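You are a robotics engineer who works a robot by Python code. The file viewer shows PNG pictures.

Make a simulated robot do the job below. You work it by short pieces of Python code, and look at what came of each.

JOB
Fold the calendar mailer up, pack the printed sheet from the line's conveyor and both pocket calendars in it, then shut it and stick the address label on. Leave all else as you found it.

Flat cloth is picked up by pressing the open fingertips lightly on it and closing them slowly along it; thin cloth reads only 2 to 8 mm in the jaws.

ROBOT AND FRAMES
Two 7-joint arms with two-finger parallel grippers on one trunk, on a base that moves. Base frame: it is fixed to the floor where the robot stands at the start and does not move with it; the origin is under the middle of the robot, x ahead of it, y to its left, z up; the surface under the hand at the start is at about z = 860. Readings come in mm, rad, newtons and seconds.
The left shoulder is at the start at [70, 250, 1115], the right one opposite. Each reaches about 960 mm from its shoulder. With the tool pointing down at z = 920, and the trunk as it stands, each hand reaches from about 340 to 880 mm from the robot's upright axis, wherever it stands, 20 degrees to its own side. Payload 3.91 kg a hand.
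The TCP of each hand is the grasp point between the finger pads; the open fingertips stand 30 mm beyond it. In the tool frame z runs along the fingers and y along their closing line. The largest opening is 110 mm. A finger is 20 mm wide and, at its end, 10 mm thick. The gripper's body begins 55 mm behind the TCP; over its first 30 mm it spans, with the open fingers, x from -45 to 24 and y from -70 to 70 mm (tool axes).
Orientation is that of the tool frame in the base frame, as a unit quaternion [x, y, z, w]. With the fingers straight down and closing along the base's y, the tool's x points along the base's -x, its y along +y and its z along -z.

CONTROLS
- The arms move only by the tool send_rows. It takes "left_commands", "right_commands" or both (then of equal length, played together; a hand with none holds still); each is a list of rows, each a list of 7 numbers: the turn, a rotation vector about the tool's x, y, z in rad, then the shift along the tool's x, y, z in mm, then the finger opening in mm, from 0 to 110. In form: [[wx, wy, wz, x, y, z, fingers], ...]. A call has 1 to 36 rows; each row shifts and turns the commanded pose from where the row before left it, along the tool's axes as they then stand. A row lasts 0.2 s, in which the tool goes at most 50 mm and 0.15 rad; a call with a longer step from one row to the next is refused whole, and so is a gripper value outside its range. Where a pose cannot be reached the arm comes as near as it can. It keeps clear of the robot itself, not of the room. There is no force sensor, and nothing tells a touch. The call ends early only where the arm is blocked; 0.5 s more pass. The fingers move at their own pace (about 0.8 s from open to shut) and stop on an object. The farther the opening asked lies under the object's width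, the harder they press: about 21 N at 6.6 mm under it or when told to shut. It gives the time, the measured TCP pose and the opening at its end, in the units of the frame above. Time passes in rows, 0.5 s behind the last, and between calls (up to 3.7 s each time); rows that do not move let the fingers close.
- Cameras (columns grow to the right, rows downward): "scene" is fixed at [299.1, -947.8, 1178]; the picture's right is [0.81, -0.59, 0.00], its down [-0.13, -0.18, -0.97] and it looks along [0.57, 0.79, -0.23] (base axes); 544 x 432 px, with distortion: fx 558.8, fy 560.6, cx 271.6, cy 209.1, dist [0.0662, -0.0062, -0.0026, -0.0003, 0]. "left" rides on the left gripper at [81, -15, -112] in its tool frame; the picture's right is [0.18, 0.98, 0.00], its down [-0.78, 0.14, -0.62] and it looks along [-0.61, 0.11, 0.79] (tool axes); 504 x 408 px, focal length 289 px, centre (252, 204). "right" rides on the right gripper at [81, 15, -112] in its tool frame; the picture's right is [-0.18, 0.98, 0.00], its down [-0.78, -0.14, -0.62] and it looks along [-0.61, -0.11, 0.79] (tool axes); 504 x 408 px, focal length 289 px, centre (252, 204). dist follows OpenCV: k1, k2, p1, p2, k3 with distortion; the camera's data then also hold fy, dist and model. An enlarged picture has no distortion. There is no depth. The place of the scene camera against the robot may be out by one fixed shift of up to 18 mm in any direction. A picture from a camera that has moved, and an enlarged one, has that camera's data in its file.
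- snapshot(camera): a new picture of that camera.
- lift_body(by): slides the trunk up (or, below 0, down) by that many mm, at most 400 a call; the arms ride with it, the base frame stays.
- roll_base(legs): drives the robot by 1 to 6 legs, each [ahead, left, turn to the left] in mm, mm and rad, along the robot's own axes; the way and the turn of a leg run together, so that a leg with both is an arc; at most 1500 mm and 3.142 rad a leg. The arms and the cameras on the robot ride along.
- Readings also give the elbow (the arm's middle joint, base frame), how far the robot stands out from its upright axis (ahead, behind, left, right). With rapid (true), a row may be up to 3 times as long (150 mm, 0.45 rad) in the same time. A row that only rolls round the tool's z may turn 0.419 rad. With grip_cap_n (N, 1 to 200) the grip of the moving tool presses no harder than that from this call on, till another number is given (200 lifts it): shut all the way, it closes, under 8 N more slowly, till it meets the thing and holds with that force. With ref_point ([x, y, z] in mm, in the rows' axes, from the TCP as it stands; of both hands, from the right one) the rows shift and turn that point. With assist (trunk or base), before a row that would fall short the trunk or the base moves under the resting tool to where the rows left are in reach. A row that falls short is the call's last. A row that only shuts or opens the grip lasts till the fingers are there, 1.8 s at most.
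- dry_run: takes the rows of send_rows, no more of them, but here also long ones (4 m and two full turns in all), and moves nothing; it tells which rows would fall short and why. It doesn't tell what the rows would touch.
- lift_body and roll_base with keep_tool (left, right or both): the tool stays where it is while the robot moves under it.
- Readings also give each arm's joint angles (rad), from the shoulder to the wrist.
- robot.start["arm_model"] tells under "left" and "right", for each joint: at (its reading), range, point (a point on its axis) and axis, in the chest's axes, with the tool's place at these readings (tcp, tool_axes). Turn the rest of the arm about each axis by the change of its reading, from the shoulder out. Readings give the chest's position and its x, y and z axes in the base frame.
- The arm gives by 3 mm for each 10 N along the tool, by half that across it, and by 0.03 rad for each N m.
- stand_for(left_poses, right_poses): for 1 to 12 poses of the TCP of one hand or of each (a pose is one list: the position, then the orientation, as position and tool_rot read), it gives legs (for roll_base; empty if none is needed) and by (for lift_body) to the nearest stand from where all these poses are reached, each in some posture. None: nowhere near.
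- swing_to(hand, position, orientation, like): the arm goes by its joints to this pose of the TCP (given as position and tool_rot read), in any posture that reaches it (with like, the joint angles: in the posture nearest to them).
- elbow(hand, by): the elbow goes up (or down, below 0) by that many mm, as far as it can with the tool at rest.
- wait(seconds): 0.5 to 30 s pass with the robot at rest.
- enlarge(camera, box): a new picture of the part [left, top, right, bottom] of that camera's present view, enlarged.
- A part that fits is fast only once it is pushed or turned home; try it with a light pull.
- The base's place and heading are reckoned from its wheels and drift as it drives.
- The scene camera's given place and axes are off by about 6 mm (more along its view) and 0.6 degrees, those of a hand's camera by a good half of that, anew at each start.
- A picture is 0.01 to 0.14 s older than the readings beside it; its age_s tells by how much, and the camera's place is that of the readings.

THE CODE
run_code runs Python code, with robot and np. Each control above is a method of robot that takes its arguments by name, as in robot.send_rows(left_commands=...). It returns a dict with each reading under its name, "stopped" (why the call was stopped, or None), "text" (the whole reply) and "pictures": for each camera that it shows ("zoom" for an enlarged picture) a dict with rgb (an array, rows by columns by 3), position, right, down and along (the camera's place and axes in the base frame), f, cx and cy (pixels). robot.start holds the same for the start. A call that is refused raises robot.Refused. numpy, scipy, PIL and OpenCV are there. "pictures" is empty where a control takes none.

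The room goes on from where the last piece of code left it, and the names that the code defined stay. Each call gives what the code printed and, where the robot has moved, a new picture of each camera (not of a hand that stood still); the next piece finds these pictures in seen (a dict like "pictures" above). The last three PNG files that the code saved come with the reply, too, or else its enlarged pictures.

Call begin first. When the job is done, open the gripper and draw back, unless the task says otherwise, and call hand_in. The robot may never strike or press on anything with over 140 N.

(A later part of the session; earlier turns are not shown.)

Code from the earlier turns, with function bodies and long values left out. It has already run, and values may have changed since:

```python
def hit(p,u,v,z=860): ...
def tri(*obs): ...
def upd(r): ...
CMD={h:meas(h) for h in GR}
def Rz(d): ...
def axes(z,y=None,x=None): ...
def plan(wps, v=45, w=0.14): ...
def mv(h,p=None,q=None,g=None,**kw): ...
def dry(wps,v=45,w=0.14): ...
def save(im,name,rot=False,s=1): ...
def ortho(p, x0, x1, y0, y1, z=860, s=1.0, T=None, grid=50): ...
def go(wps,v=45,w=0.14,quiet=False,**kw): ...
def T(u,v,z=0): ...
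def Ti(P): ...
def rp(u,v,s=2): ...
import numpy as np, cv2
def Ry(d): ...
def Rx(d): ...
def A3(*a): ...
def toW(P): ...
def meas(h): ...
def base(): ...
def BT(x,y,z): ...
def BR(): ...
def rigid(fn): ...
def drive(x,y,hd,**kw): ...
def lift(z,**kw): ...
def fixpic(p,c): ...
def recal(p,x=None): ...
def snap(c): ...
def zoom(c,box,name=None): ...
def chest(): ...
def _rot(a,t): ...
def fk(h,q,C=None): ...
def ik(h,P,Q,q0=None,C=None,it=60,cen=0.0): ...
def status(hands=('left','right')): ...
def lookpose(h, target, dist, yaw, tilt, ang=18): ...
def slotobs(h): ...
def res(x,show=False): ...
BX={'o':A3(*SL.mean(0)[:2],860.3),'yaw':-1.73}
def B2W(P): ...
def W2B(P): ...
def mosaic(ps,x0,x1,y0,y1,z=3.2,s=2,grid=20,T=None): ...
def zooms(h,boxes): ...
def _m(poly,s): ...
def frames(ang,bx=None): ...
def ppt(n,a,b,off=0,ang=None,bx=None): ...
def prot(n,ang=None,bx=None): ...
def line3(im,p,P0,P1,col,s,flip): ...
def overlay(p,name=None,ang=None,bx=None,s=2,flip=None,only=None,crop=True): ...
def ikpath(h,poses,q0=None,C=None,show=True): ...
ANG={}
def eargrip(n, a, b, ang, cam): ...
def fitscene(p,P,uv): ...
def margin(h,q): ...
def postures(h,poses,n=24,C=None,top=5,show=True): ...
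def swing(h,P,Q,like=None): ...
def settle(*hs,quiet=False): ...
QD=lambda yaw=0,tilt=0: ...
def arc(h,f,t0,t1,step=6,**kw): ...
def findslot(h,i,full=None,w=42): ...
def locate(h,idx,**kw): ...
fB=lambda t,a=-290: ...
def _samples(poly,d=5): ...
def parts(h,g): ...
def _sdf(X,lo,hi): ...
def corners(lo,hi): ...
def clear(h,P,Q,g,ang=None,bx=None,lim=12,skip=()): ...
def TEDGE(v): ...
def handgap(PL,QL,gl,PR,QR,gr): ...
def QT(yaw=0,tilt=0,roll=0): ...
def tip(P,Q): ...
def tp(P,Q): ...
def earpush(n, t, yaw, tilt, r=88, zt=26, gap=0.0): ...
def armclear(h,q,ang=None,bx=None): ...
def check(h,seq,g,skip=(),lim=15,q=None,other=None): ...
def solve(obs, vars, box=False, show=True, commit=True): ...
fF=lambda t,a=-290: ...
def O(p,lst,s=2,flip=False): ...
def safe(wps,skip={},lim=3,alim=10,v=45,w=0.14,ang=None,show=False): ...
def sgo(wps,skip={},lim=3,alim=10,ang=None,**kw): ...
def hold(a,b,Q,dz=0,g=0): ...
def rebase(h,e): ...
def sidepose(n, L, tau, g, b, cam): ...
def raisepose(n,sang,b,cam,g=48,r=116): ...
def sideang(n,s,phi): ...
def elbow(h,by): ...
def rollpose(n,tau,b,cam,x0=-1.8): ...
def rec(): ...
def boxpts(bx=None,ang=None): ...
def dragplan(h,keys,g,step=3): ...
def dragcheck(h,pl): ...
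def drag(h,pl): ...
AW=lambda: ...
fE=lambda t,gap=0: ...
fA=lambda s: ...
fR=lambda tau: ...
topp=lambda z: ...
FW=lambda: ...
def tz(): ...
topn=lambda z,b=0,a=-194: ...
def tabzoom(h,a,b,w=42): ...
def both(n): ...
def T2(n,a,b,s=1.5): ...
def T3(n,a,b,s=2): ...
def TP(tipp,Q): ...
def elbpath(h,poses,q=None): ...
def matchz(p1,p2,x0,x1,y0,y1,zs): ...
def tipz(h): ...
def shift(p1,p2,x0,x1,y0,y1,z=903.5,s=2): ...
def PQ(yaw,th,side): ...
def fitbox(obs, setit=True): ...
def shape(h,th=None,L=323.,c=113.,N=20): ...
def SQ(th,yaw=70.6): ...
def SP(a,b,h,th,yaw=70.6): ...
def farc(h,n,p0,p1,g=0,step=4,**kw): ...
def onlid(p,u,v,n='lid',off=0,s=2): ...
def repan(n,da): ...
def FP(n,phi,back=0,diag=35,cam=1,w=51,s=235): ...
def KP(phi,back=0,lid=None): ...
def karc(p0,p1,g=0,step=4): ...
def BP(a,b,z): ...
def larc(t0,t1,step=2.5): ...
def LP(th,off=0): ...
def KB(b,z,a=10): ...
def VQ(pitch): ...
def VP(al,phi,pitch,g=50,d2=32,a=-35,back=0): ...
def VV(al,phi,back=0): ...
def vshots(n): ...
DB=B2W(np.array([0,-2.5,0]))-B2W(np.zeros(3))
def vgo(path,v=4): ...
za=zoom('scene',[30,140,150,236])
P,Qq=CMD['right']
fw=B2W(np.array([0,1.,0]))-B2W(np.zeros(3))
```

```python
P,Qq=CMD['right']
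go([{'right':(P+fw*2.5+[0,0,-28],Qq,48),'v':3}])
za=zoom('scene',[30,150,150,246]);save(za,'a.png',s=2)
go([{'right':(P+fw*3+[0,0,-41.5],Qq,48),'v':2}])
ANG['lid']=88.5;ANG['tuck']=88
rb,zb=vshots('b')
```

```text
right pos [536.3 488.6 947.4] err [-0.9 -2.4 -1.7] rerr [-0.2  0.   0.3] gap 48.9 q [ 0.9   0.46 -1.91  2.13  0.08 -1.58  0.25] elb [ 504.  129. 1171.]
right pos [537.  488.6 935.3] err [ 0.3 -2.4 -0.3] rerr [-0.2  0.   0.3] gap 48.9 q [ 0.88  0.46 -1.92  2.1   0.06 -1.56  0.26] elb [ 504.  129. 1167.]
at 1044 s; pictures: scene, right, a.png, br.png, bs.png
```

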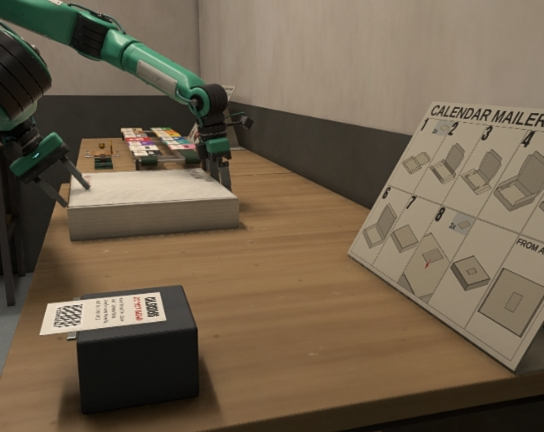

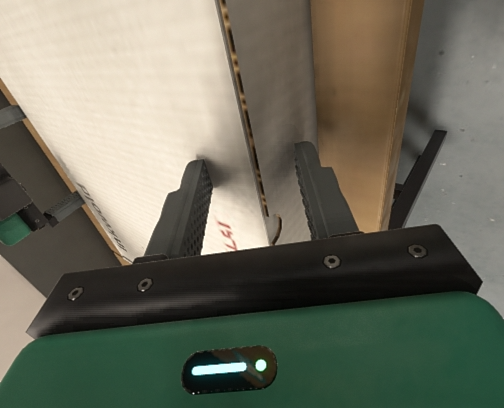

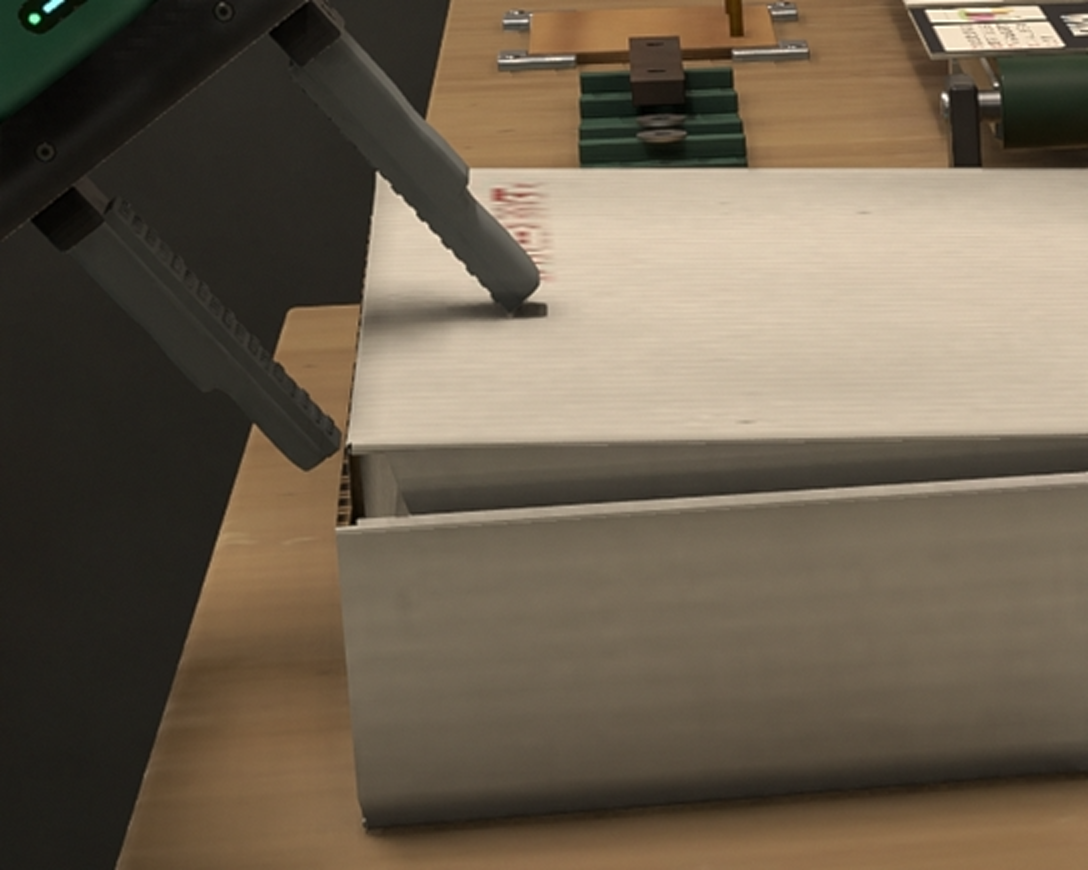

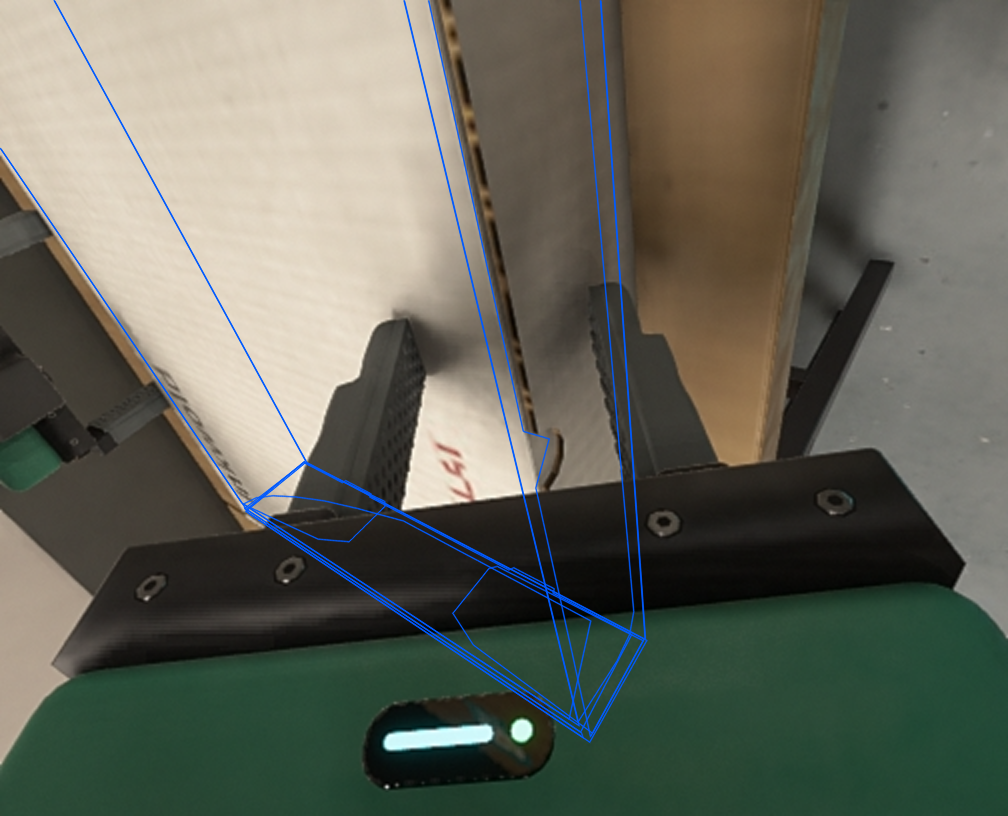

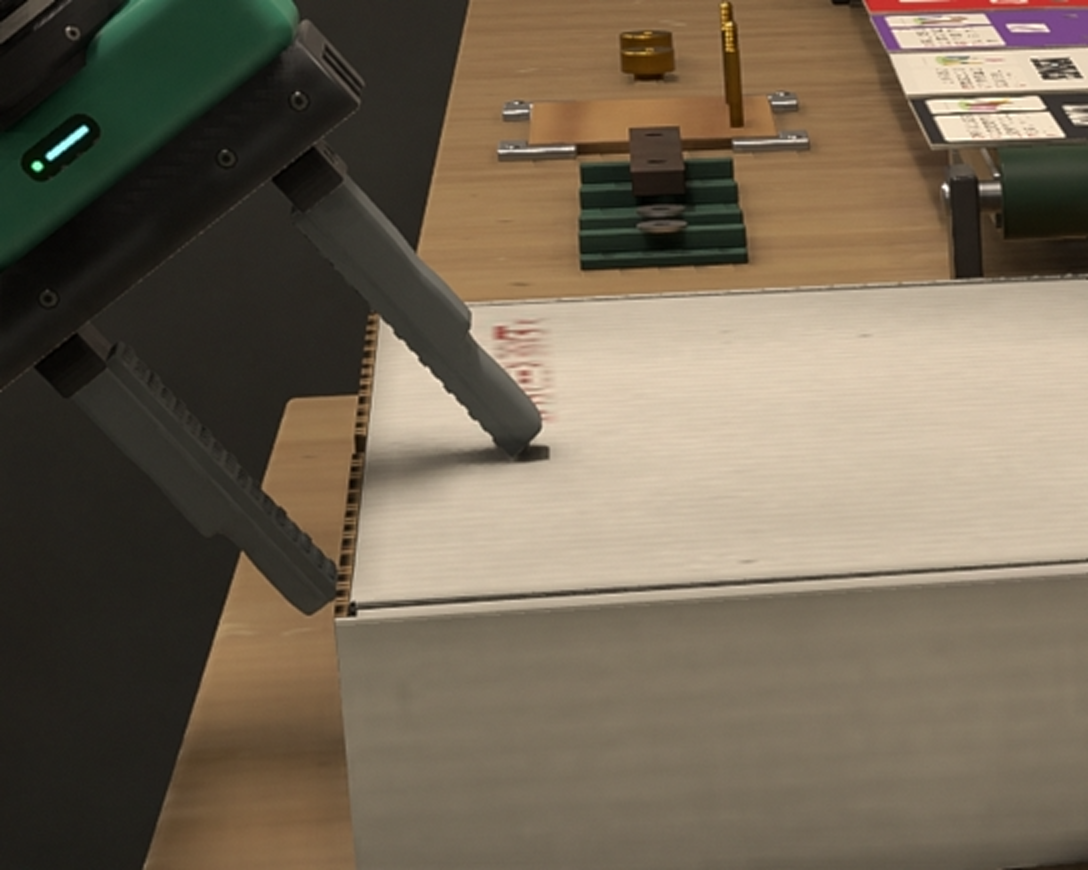

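```python
P,Qq=CMD['right'];d=Qq.apply([0,0,1.])
go([{'right':(P-d*10,Qq,48),'v':3},{'right':(P-d*45,Qq,48),'v':10},{'right':(P-d*45+[10,0,70],Qq,60),'v':20}])
go([{'left':(*KB(-192,35),110),'v':4},{'left':(*KB(-195,150),110),'v':20},{'left':((700,720,1150),QT(-5,35),110),'v':30}])
za=zoom('scene',[50,140,250,300]);save(za,'a.png',s=2)
robot.wait(seconds=10)
zb=zoom('scene',[50,140,250,300]);save(zb,'b.png',s=2)
l=snap('left');save(l,'l.png',s=2)
```

```text
right pos [ 517.8  487.3 1041.5] err [-1.9 -1.9 -0.1] rerr [-0.1  0.3  0.3] gap 60.4 q [ 0.96  0.45 -1.81  2.35  0.2  -1.79  0.22] elb [ 522.  134. 1192.]
left pos [ 701.6  721.5 1151.4] err [1.6 1.5 1.4] rerr [0.2 0.5 0.4] gap 109.9 q [ 1.52  0.86 -1.82  2.2  -2.39  1.24  1.45] elb [ 493. 1077. 1392.]
at 1061 s; pictures: scene, right, left, a.png, b.png, l.png
```

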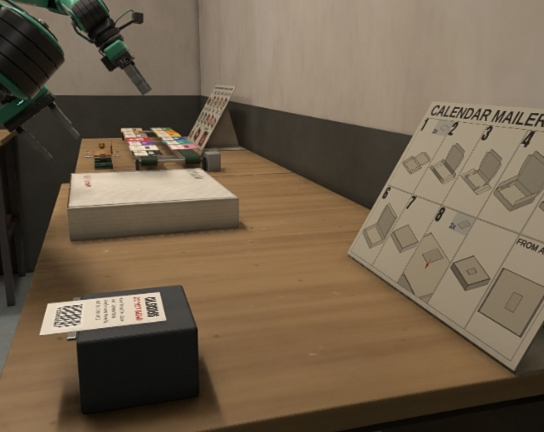

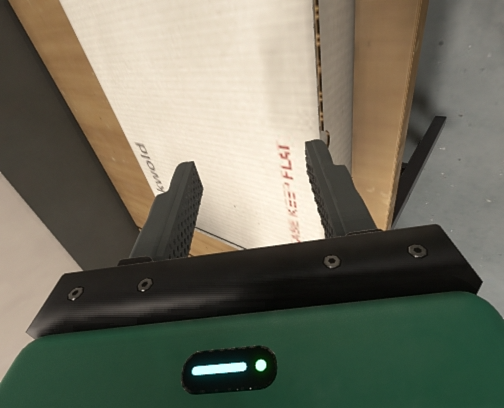

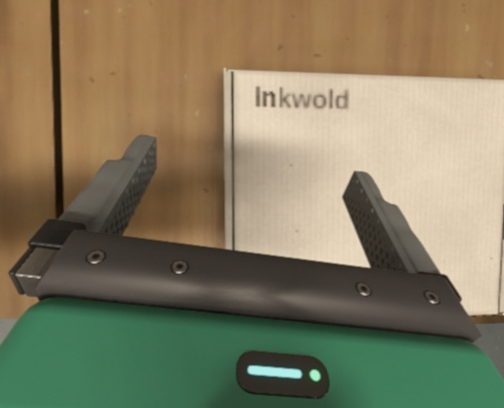

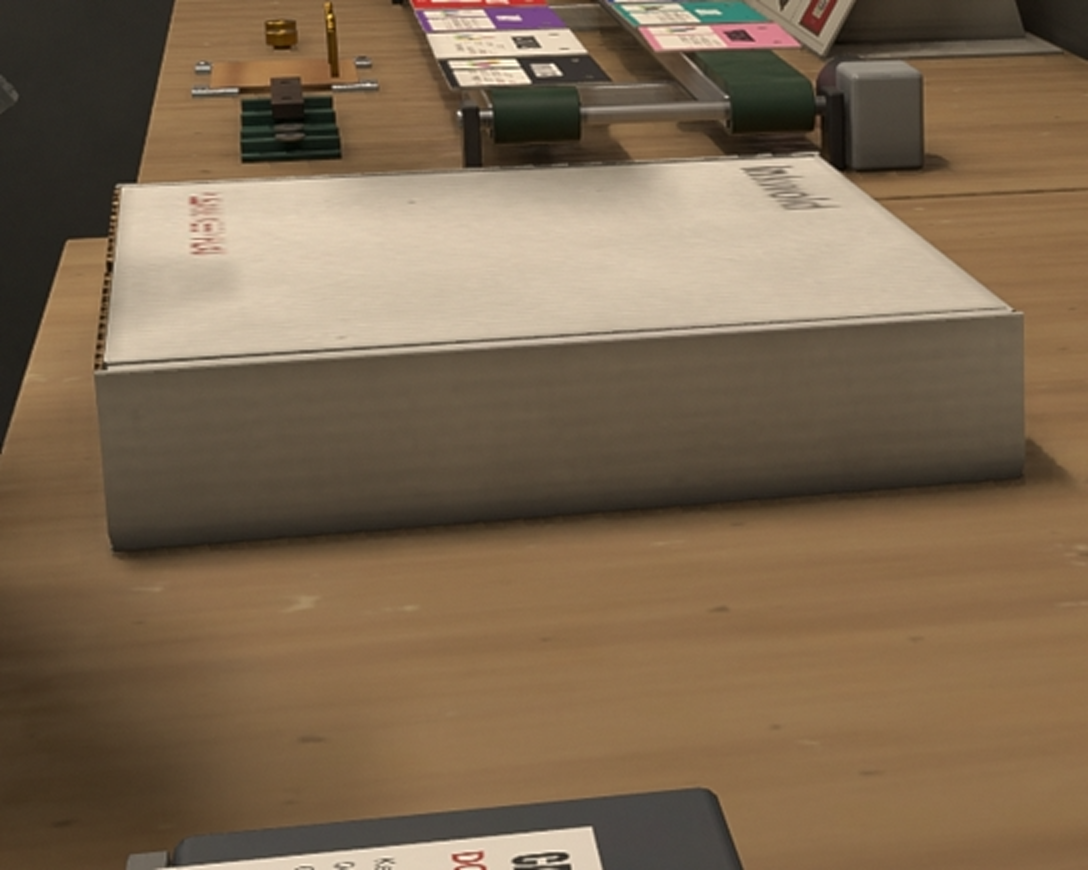

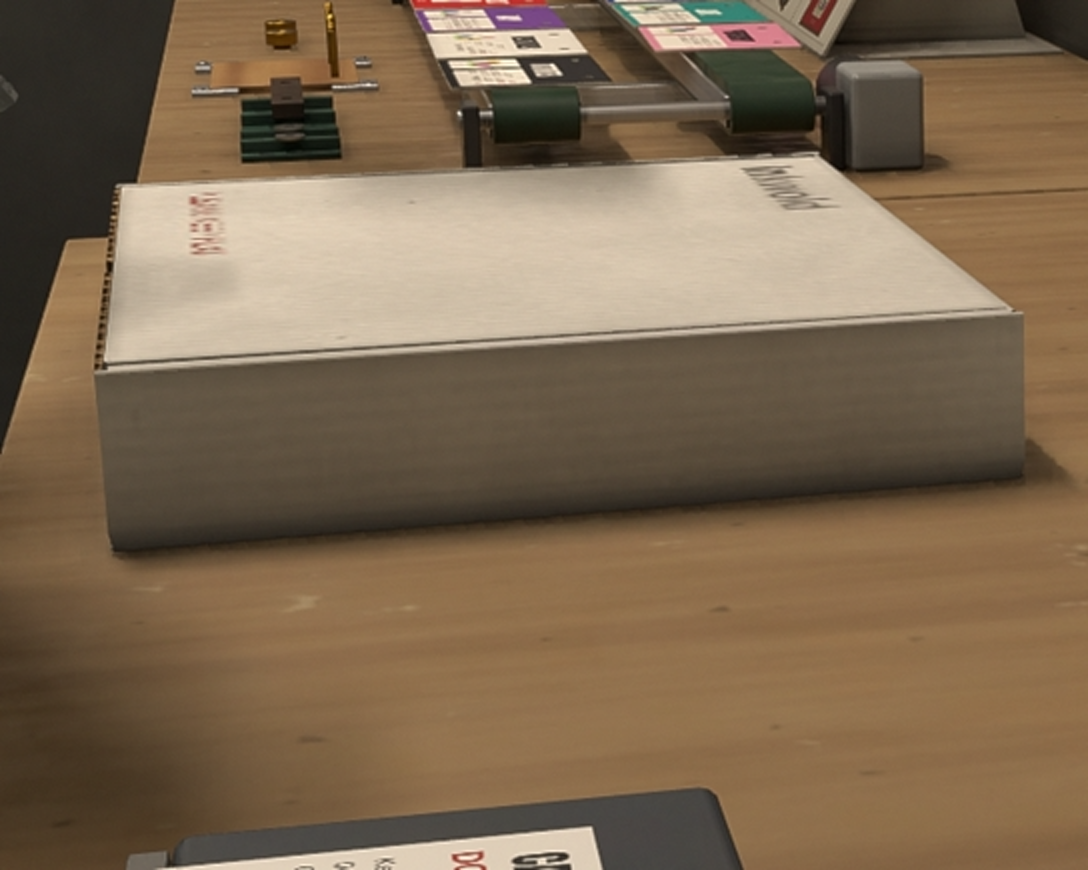

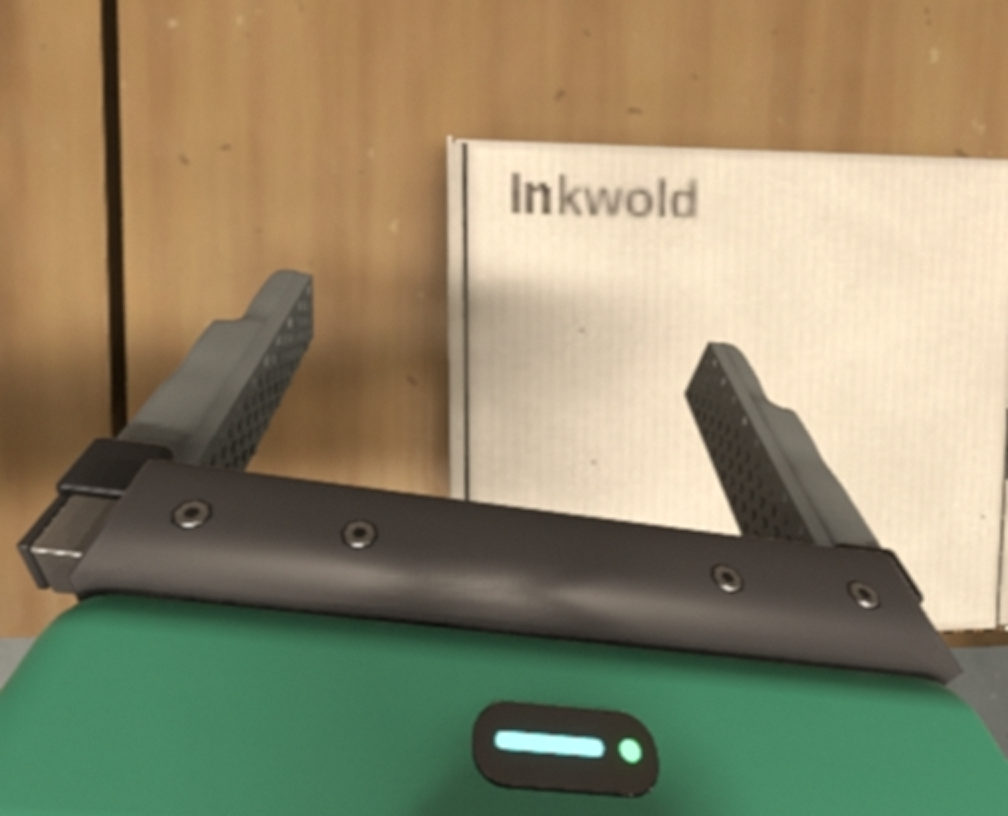

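```python
P,Qq=CMD['right']
go([{'right':((600,420,1100),Qq,110),'v':30},{'right':((660,260,1130),QT(0,45),110),'v':30}])
drive(30,540,0)
drive(30,330,0)
status()
go([{'right':((600,-200,1100),QT(0,32),110),'left':((640,560,1150),QT(0,35),110)}])
r1=snap('right');l=snap('left')
save(r1,'r.png',s=2);overlay(l,'l.png',flip=False)
z=zoom('scene',[20,265,180,393]);save(z,'s.png',s=2)
```

```text
right pos [ 660.5  260.  1131. ] err [ 0.5 -0.   1. ] rerr [-0.2 -0.   0.1] gap 109.9 q [ 1.6   1.14 -2.08  2.37  0.37 -1.13 -1.52] elb [ 407.  -69. 1395.]
base [ 31.2 539.6  -0.1] chest z 1400.1 None []
base [ 29.5 324.9   0. ] chest z 1400.9 None []
left pos [ 580.5  507.3 1152. ] err [0. 0. 0.] rerr [0. 0. 0.] gap 109.9 q [ 1.54  0.86 -1.81  2.2  -2.37  1.24  1.45] elb [ 376.  869. 1386.]
right pos [ 536.3   46.2 1130.7] err [0. 0. 0.] rerr [0. 0. 0.] gap 109.9 q [ 1.6   1.14 -2.08  2.37  0.36 -1.14 -1.52] elb [ 280. -281. 1397.]
left pos [ 639.6  561.3 1148.8] err [-0.4  1.3 -1.2] rerr [ 0.2  0.  -0.1] gap 109.9 q [ 1.52  0.91 -1.79  2.04 -2.33  1.15  1.34] elb [ 363.  883. 1387.]
right pos [ 598.6 -199.7 1098.2] err [-1.4  0.3 -1.8] rerr [ 0.  -0.3  0.1] gap 109.9 q [ 1.7   1.43 -2.1   1.82  1.14 -0.68 -2.52] elb [ 173. -313. 1405.]
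at 1071 s; pictures: scene, right, left, r.png, l.png, s.png
```

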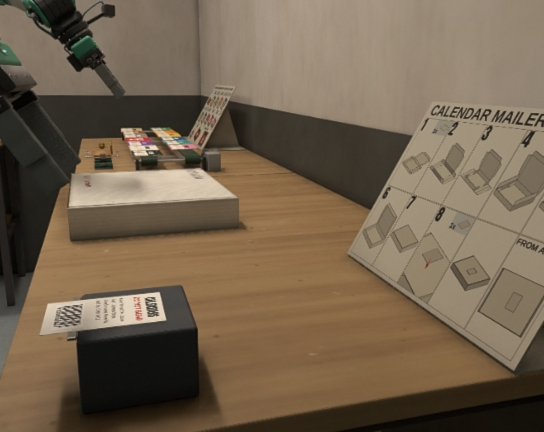

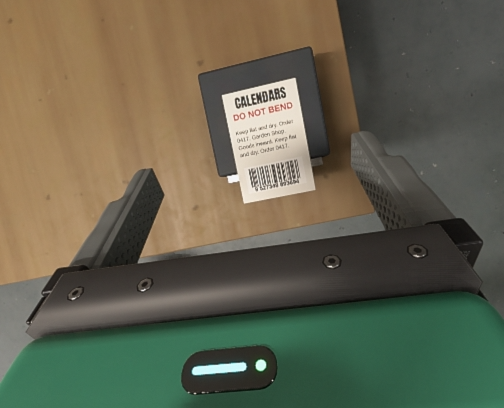

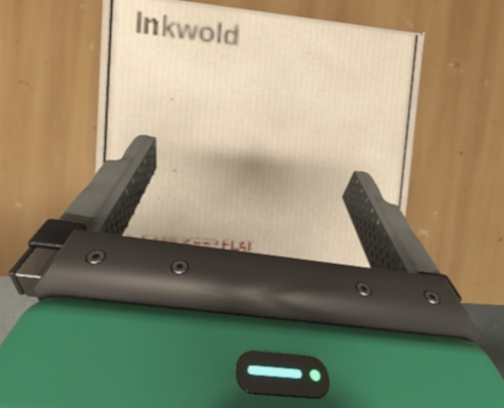

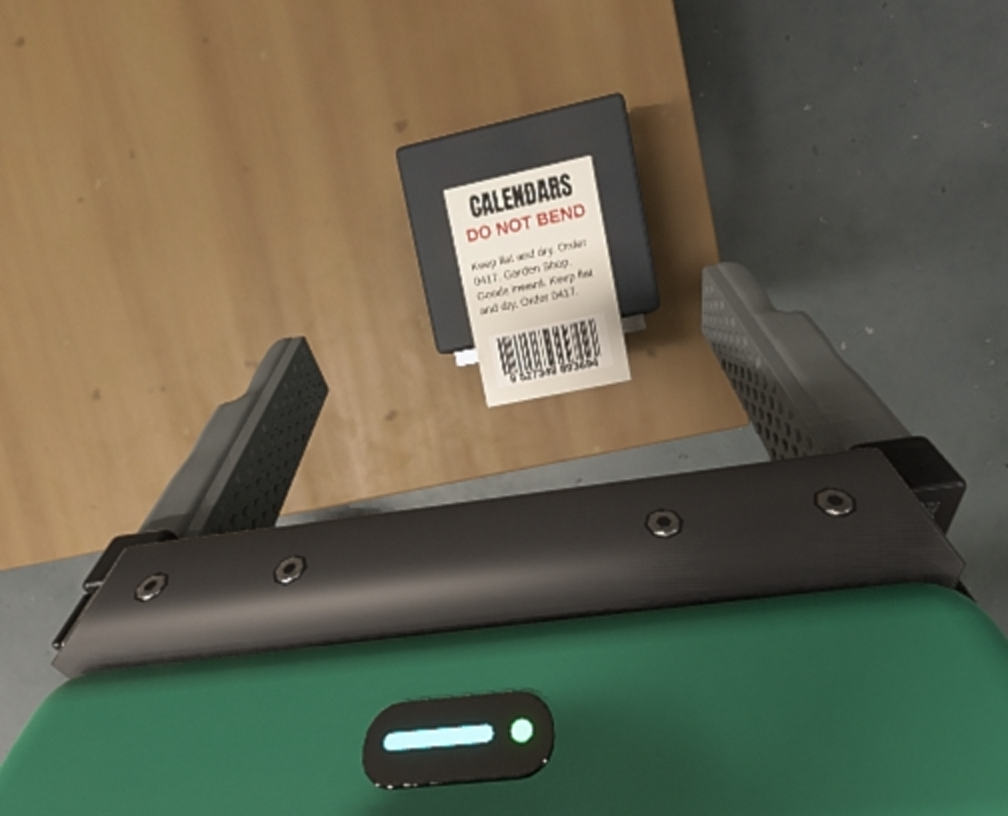

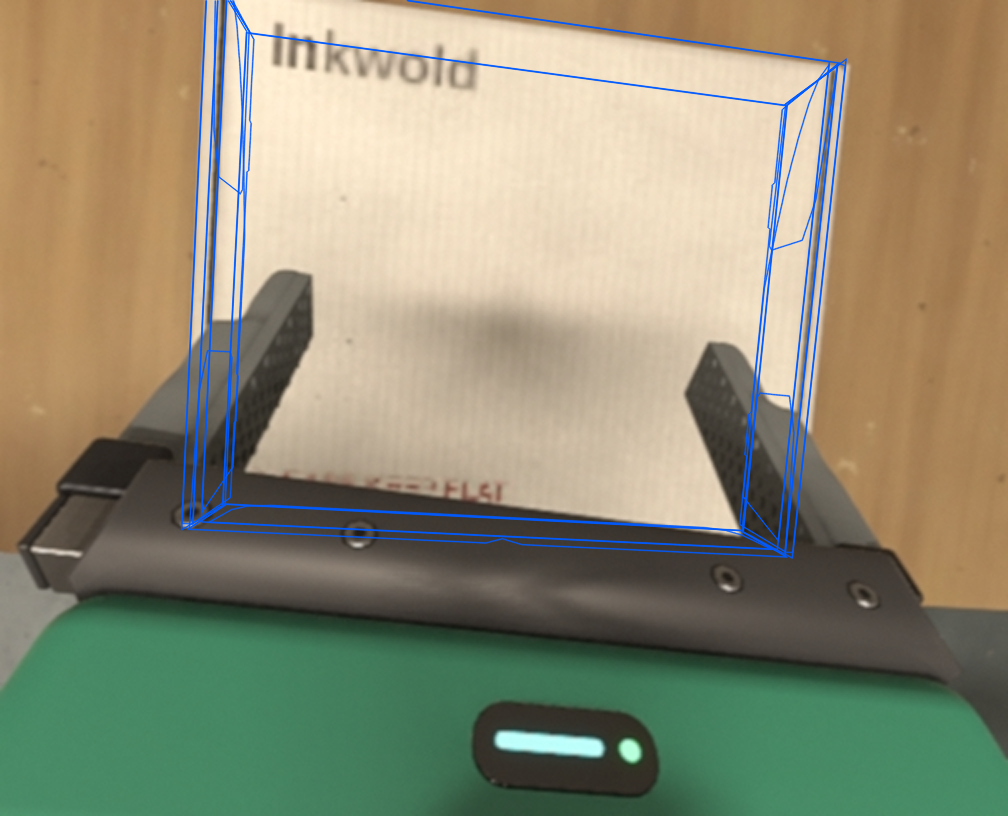

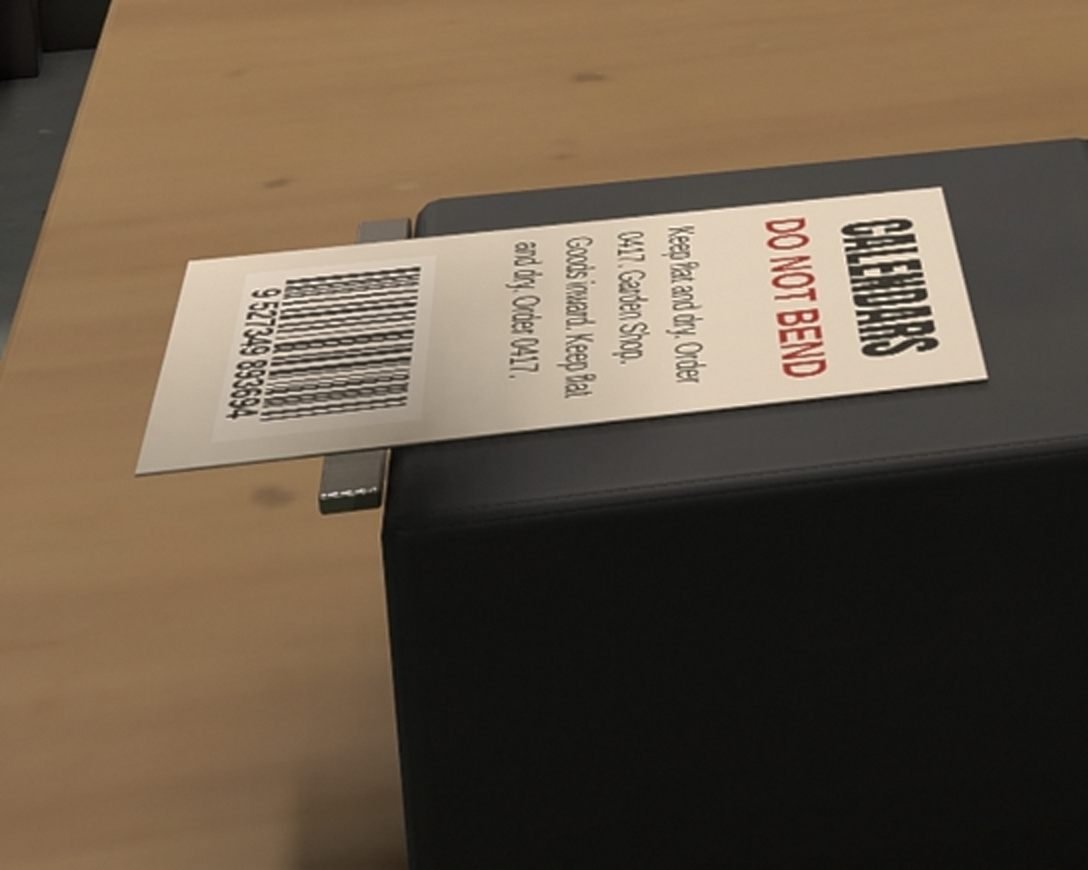

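```python
ra=r1
go([{'right':((700,-190,1130),QT(0,85),110),'v':30}])
rc=snap('right');save(rc,'c.png',s=2)
go([{'right':((530,-200,1060),QT(0,62),110),'v':30}])
rb=snap('right');save(rb,'r.png',s=2)
```

```text
right pos [ 699.9 -189.3 1131.2] err [-0.1  0.7  1.2] rerr [-0.  -0.2  0.3] gap 109.9 q [ 1.03  1.3  -1.59  1.66 -0.96 -0.58 -0.69] elb [ 208. -302. 1335.]
right pos [ 528.5 -198.4 1059.5] err [-1.5  1.6 -0.5] rerr [-0.2 -0.3 -0. ] gap 109.9 q [ 0.92  1.59 -1.68  1.99 -0.64 -0.48 -0.99] elb [ 108. -321. 1393.]
at 1075 s; pictures: scene, right, c.png, r.png
```

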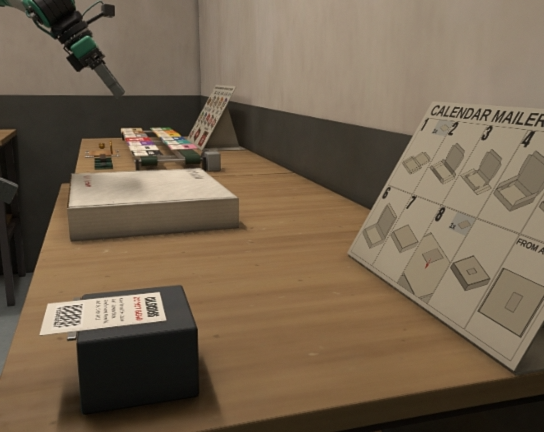

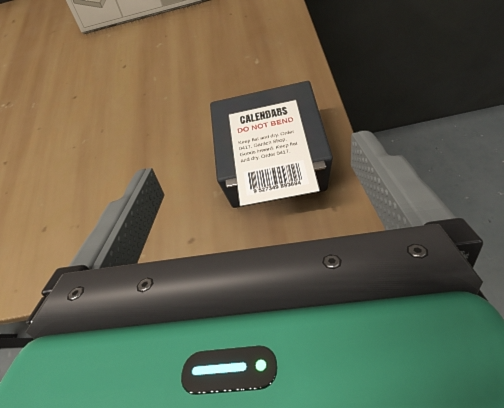

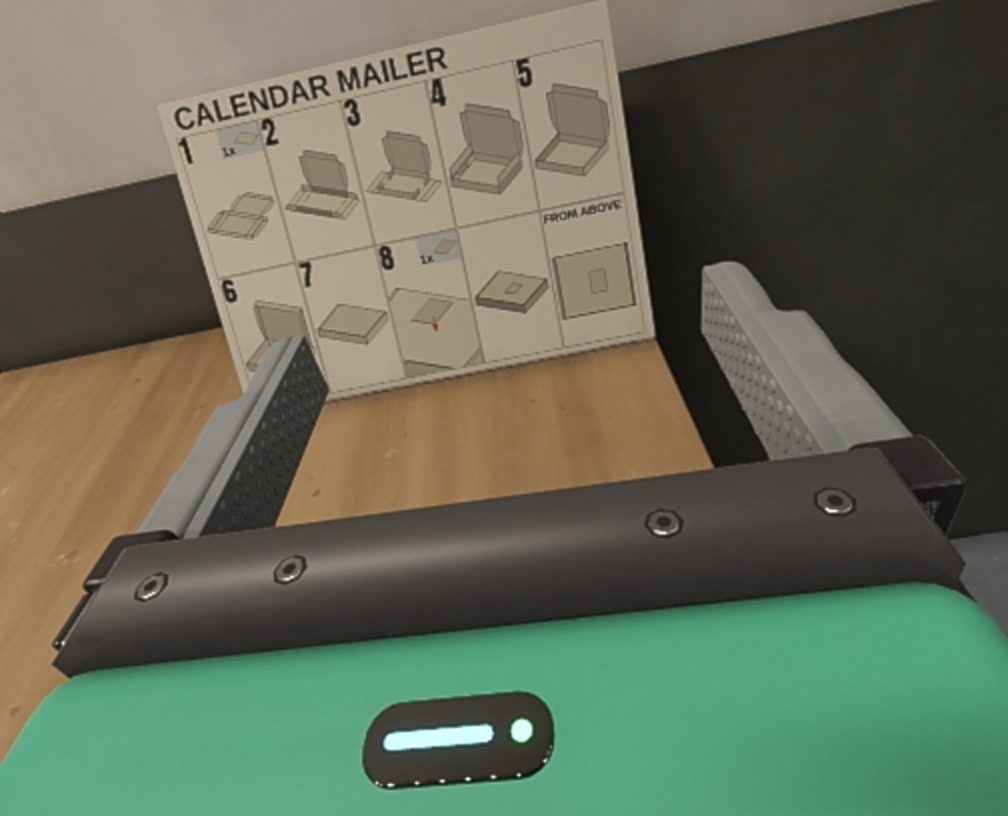

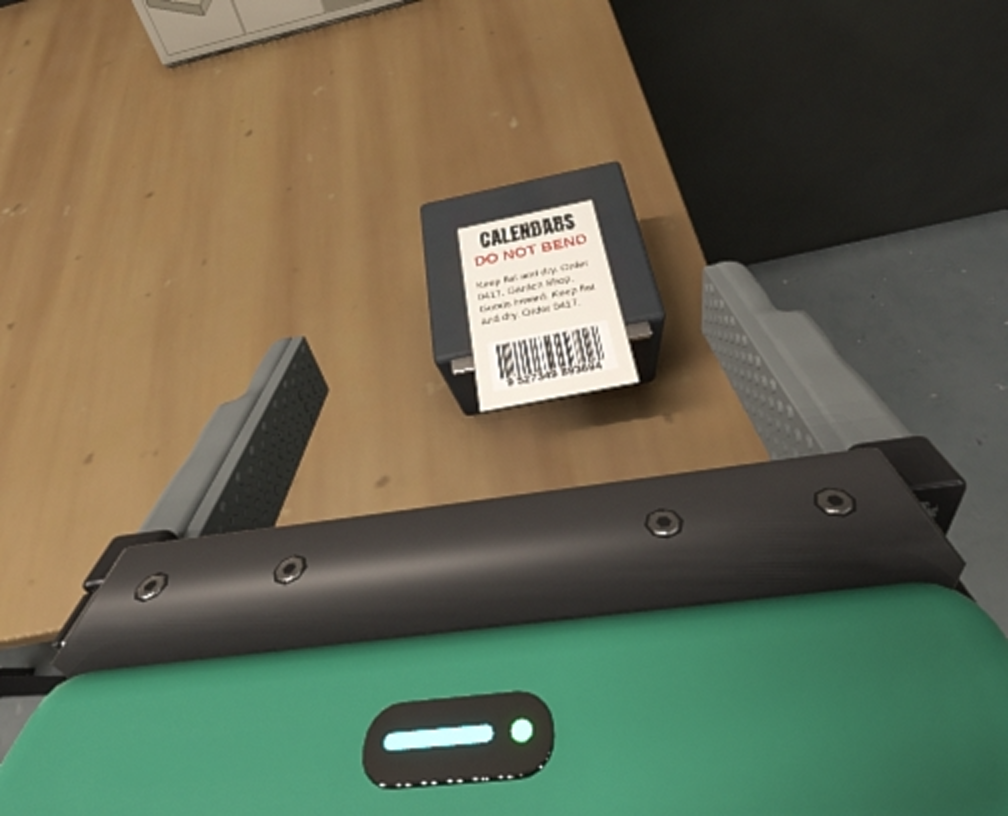

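```python
LC=[]
for a,b_ in [((443,190),(458,229)),((591,155),(593,199)),((631,379),(639,381)),((487,407),(479,412))]:
    X,e=tri((ra,a[0]/2,a[1]/2),(rb,b_[0]/2,b_[1]/2));LC.append(X);print(np.round(X,1),e)
LC=np.array(LC);print(np.linalg.norm(LC-np.roll(LC,1,0),axis=1))
print('bar',tri((ra,456/2,366/2),(rb,452/2,374/2)),tri((ra,646/2,330/2),(rb,652/2,334/2)))
d=(LC[0]+LC[1]-LC[2]-LC[3])/2;print('yaw',np.degrees(np.arctan2(d[1],d[0])))
zc=zoom('scene',[454,250,544,360]);save(zc,'z.png',s=2)
```

```text
[ 696.6 -167.6  933.2] [0.4, 0.4]
[ 699.4 -245.5  933.6] [0.4, 0.4]
[ 583.9 -249.8  933.5] [0.5, 0.5]
[ 580.4 -171.8  933.4] [0.8, 0.8]
[116.297  77.918 115.67   78.008]
bar (array([ 604.862, -158.67 ,  931.289]), [0.4, 0.4]) (array([ 607.896, -260.608,  933.686]), [0.6, 0.6])
yaw 2.09187864784821
at 1075 s; pictures: z.png
```

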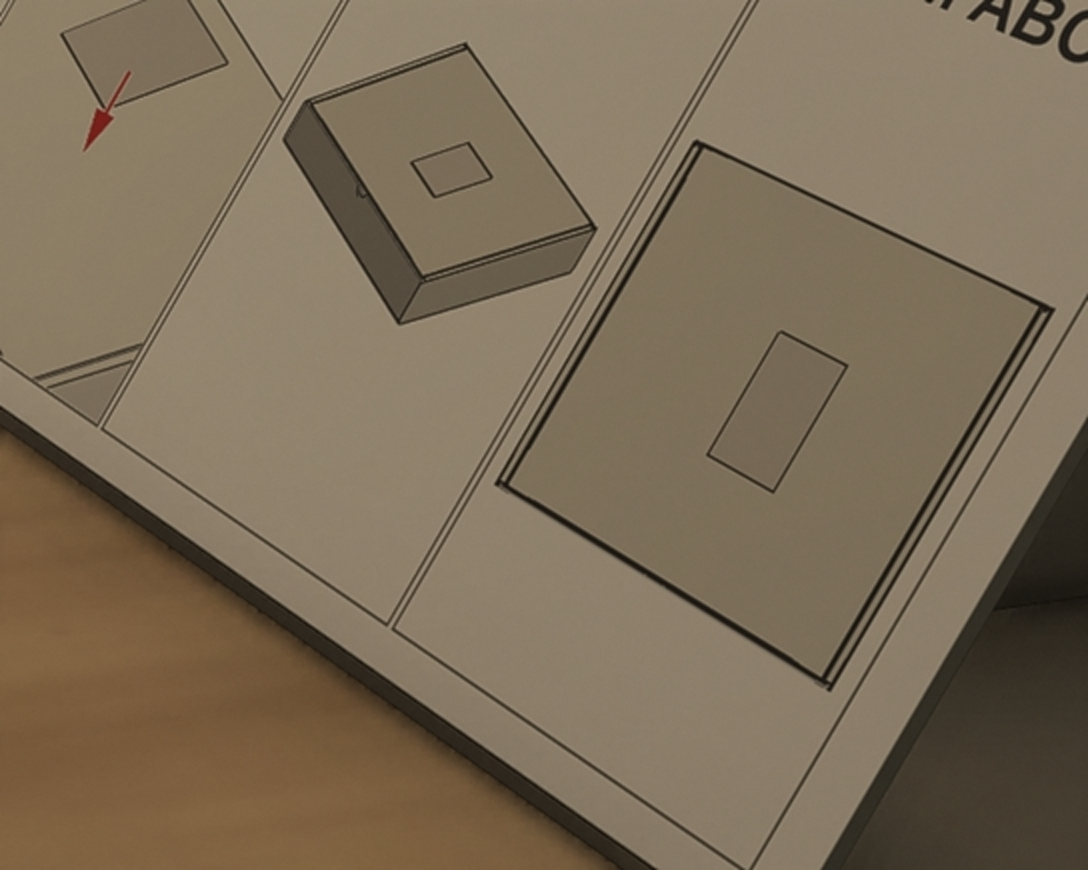

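```python
H=cv2.getPerspectiveTransform(np.float32([(695,141),(1054,310),(831,690),(496,483)]),np.float32([(200,-166.5),(-200,-166.5),(-200,166.5),(200,166.5)]))
Lb=cv2.perspectiveTransform(np.float32([[(781,331),(848,366),(773,492),(707,454)]]),H)[0];print(np.round(Lb,1),Lb.mean(0))
def LQ(pitch,yaw):
    zt=Rz(yaw).apply([np.cos(np.radians(pitch)),0,-np.sin(np.radians(pitch))])
    return axes(zt,x=Rz(yaw).apply([0,-1.,0]))
LE=(LC[2]+LC[3])/2;LY=2.1
QL=LQ(5,LY);PL=LE+QL.apply([0,0,-12.])
print(PL,'table edge',hit(ra,740/2,428/2,860),hit(ra,330/2,500/2,860))
QP2=LQ(28,FW());PP=BP(0,55,927.5+62)
postures('right',[(PL-QL.apply([0,0,50.]),QL),(PL,QL),(PL+[-20,0,70],LQ(20,LY)),(np.array([600,200,1050.]),QP2),(PP,QP2)],top=4)
```

```text
[[ 17.2 -57.8]
 [-58.6 -57.6]
 [-57.5  57.7]
 [ 19.2  57.3]] [-19.938  -0.084]
[ 570.189 -211.224  934.488] table edge [ 536.486 -322.006  860.   ] [525.679 -41.438 860.   ]
0.22 elbz 1159 [ 0.84  1.24 -2.04  1.53 -1.34 -1.13  1.3 ] [ 0.91 -0.18 -1.62  1.15 -0.17 -1.28  0.06]
0.21 elbz 1116 [ 0.27  1.26 -1.3   1.53 -1.51 -0.94  1.27] [ 0.75 -0.19 -1.39  1.15 -0.37 -1.23 -0.12]
0.17 elbz 1022 [-0.27  0.28  0.5   1.53 -1.13  0.53 -0.13] [ 0.59 -0.23 -1.16  1.15 -0.56 -1.16 -0.28]
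0.08 elbz 1026 [-0.39  0.59  0.17  1.53 -0.12  0.31 -0.85] [ 0.44 -0.32 -0.93  1.15 -0.75 -1.05 -0.44]
at 1075 s; pictures: none, as the robot has not moved
```

```python
H2=cv2.getPerspectiveTransform(np.float32([(466,44),(596,228),(423,282),(307,101)]),np.float32([(200,-166.5),(-200,-166.5),(-200,166.5),(200,166.5)]))
Lb=cv2.perspectiveTransform(np.float32([[(469,142),(492,177),(435,197),(411,163)]]),H2)[0];print(np.round(Lb,1),Lb.mean(0))
go([{'right':((700,-190,1130),QT(0,85),110),'v':30}])
zc=zoom('right',[228,92,332,176]);save(zc,'z.png',s=2)
```

```text
[[ 20.3 -61.1]
 [-55.2 -59.5]
 [-57.4  55. ]
 [ 17.8  57.5]] [-18.628  -2.047]
right pos [ 699.2 -189.  1131.2] err [-0.8  1.   1.2] rerr [ 0.1 -0.2  0.2] gap 109.9 q [ 1.08  1.3  -1.64  1.67 -0.96 -0.59 -0.68] elb [ 207. -304. 1337.]
at 1077 s; pictures: scene, right, z.png
```

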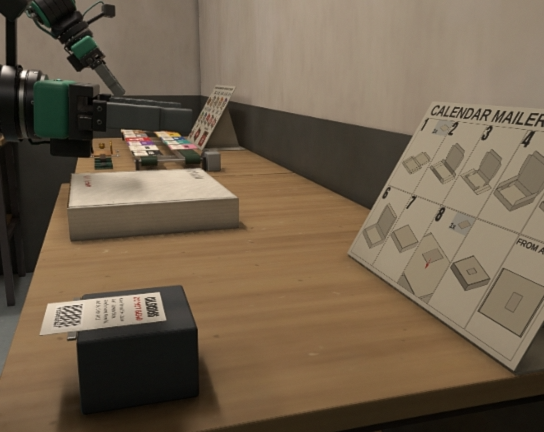

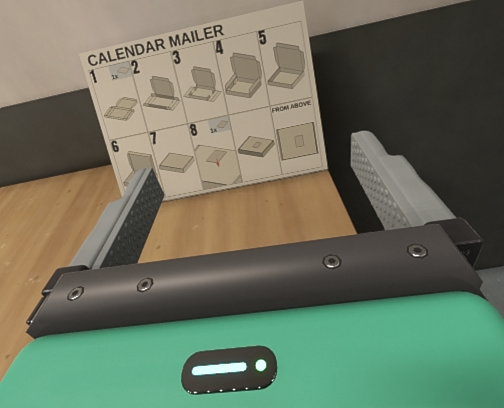

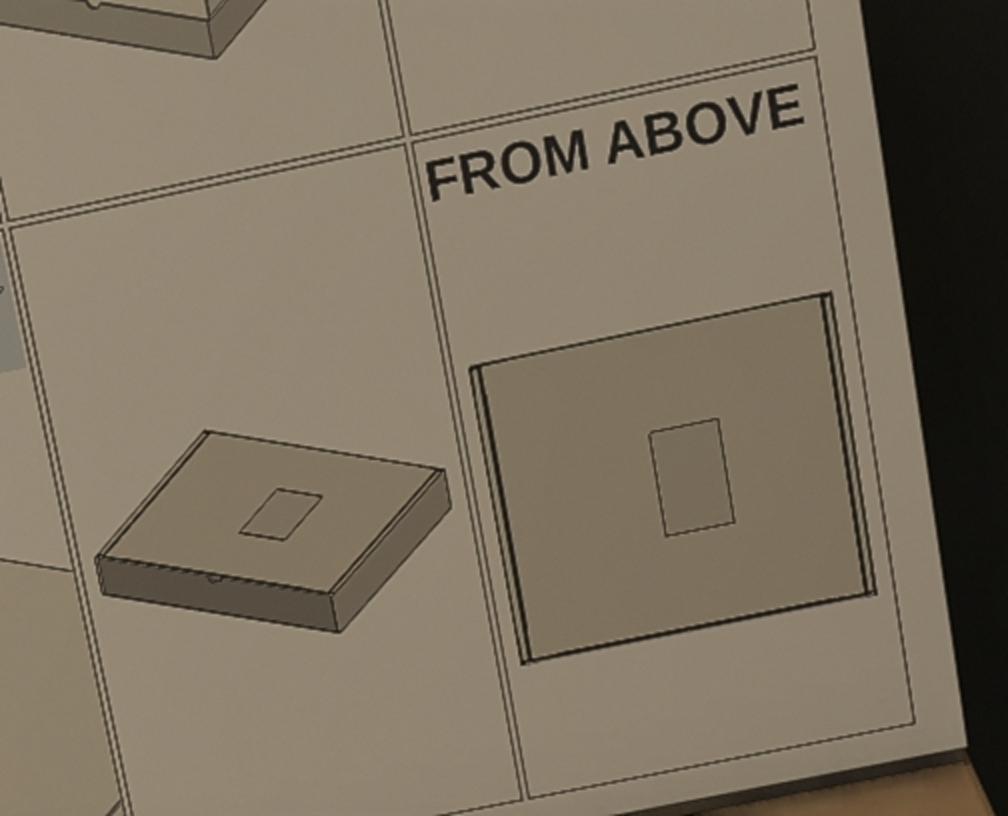

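```python
import inspect
status()
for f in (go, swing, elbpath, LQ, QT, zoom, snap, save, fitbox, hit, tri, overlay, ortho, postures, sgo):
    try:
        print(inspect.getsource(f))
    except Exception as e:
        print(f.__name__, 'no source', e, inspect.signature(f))
pl=snap('left'); pr=snap('right'); ps=snap('scene')
save(pl,'l.png',s=2) if False else None
```

```text
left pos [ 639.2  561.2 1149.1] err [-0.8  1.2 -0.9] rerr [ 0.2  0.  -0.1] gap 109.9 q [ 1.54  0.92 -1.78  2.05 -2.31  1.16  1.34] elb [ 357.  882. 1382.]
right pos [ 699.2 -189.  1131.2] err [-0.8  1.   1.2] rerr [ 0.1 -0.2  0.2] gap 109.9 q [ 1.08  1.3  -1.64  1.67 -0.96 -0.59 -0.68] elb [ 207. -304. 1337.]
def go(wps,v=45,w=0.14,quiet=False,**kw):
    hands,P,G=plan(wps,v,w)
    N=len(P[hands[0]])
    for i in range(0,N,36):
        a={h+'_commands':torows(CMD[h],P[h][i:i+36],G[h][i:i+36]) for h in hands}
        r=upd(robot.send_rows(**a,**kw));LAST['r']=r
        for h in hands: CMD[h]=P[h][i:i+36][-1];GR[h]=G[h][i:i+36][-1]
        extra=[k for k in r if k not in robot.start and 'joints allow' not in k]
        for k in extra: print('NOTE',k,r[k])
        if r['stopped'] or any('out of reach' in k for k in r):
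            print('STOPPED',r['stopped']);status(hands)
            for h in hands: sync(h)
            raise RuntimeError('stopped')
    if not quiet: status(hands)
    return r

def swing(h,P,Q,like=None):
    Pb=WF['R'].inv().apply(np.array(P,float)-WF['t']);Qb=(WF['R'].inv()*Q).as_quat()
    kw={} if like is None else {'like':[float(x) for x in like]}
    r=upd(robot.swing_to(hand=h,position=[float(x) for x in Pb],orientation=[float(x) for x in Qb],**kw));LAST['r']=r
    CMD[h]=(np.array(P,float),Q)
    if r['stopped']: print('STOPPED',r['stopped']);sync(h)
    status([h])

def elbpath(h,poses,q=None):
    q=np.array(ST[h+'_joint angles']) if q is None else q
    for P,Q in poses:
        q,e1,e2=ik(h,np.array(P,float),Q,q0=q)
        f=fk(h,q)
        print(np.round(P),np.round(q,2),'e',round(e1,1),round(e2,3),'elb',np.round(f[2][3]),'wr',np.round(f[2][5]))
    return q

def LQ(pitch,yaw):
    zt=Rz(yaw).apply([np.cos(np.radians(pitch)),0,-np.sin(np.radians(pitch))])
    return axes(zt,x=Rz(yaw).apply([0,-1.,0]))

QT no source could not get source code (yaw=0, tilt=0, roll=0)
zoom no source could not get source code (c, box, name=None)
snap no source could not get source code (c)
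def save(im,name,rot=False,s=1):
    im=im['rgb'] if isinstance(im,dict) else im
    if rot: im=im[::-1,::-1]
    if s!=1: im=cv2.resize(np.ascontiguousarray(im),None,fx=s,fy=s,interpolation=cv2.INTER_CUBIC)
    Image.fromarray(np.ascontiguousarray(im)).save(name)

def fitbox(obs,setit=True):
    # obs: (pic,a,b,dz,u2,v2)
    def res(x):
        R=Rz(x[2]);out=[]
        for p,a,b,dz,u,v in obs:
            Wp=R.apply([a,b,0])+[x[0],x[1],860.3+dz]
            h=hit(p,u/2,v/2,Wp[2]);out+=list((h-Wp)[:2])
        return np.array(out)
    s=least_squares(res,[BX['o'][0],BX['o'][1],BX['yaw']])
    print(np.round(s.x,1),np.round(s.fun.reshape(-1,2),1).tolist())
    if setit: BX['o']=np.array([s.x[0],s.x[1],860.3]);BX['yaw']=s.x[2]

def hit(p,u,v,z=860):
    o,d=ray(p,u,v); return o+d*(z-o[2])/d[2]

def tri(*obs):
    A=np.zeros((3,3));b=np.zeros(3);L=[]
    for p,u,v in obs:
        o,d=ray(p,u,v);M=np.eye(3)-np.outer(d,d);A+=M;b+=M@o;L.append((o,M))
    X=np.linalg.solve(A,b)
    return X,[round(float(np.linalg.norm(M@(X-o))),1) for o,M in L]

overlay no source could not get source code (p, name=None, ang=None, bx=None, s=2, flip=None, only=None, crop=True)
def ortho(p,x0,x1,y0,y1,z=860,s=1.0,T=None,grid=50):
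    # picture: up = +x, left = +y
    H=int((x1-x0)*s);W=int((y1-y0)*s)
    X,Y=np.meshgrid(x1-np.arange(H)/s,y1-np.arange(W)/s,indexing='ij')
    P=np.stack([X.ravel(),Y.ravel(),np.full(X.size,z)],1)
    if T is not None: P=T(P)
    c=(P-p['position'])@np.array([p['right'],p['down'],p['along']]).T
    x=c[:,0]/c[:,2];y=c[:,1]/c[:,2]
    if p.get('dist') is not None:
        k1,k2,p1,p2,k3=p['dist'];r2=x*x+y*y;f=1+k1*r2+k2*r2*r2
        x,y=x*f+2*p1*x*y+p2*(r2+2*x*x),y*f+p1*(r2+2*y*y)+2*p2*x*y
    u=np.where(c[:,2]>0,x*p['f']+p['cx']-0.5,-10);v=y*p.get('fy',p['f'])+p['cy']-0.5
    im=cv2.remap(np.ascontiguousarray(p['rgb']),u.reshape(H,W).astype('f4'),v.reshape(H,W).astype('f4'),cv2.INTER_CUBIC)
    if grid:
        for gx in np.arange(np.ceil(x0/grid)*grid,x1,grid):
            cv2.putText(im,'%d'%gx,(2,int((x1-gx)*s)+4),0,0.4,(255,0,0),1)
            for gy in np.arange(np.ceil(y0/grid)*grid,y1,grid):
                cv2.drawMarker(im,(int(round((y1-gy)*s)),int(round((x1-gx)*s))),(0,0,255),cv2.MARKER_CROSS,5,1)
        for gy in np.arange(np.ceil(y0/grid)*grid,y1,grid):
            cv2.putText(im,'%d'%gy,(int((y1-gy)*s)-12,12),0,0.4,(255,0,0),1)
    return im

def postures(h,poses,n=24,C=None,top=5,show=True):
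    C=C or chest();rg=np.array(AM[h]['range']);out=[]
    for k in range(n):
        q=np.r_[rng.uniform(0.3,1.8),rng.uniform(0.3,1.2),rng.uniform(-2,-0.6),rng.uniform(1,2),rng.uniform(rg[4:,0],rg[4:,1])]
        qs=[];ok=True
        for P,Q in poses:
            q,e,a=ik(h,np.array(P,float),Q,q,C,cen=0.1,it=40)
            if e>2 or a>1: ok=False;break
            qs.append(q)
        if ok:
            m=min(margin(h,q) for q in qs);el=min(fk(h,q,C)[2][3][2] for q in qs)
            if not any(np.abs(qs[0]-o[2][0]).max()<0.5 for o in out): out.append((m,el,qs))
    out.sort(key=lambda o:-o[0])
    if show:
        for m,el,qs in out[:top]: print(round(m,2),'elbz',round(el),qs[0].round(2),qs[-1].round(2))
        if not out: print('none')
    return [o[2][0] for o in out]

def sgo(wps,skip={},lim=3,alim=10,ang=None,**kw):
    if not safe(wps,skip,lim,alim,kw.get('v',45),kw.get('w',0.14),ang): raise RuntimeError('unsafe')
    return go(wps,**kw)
at 1077 s; pictures: none, as the robot has not moved
```

```python
save(pl,'l.png',s=2); save(pr,'r.png',s=2); save(ps,'s.png',s=2)
```

```text
at 1077 s; pictures: l.png, r.png, s.png
```

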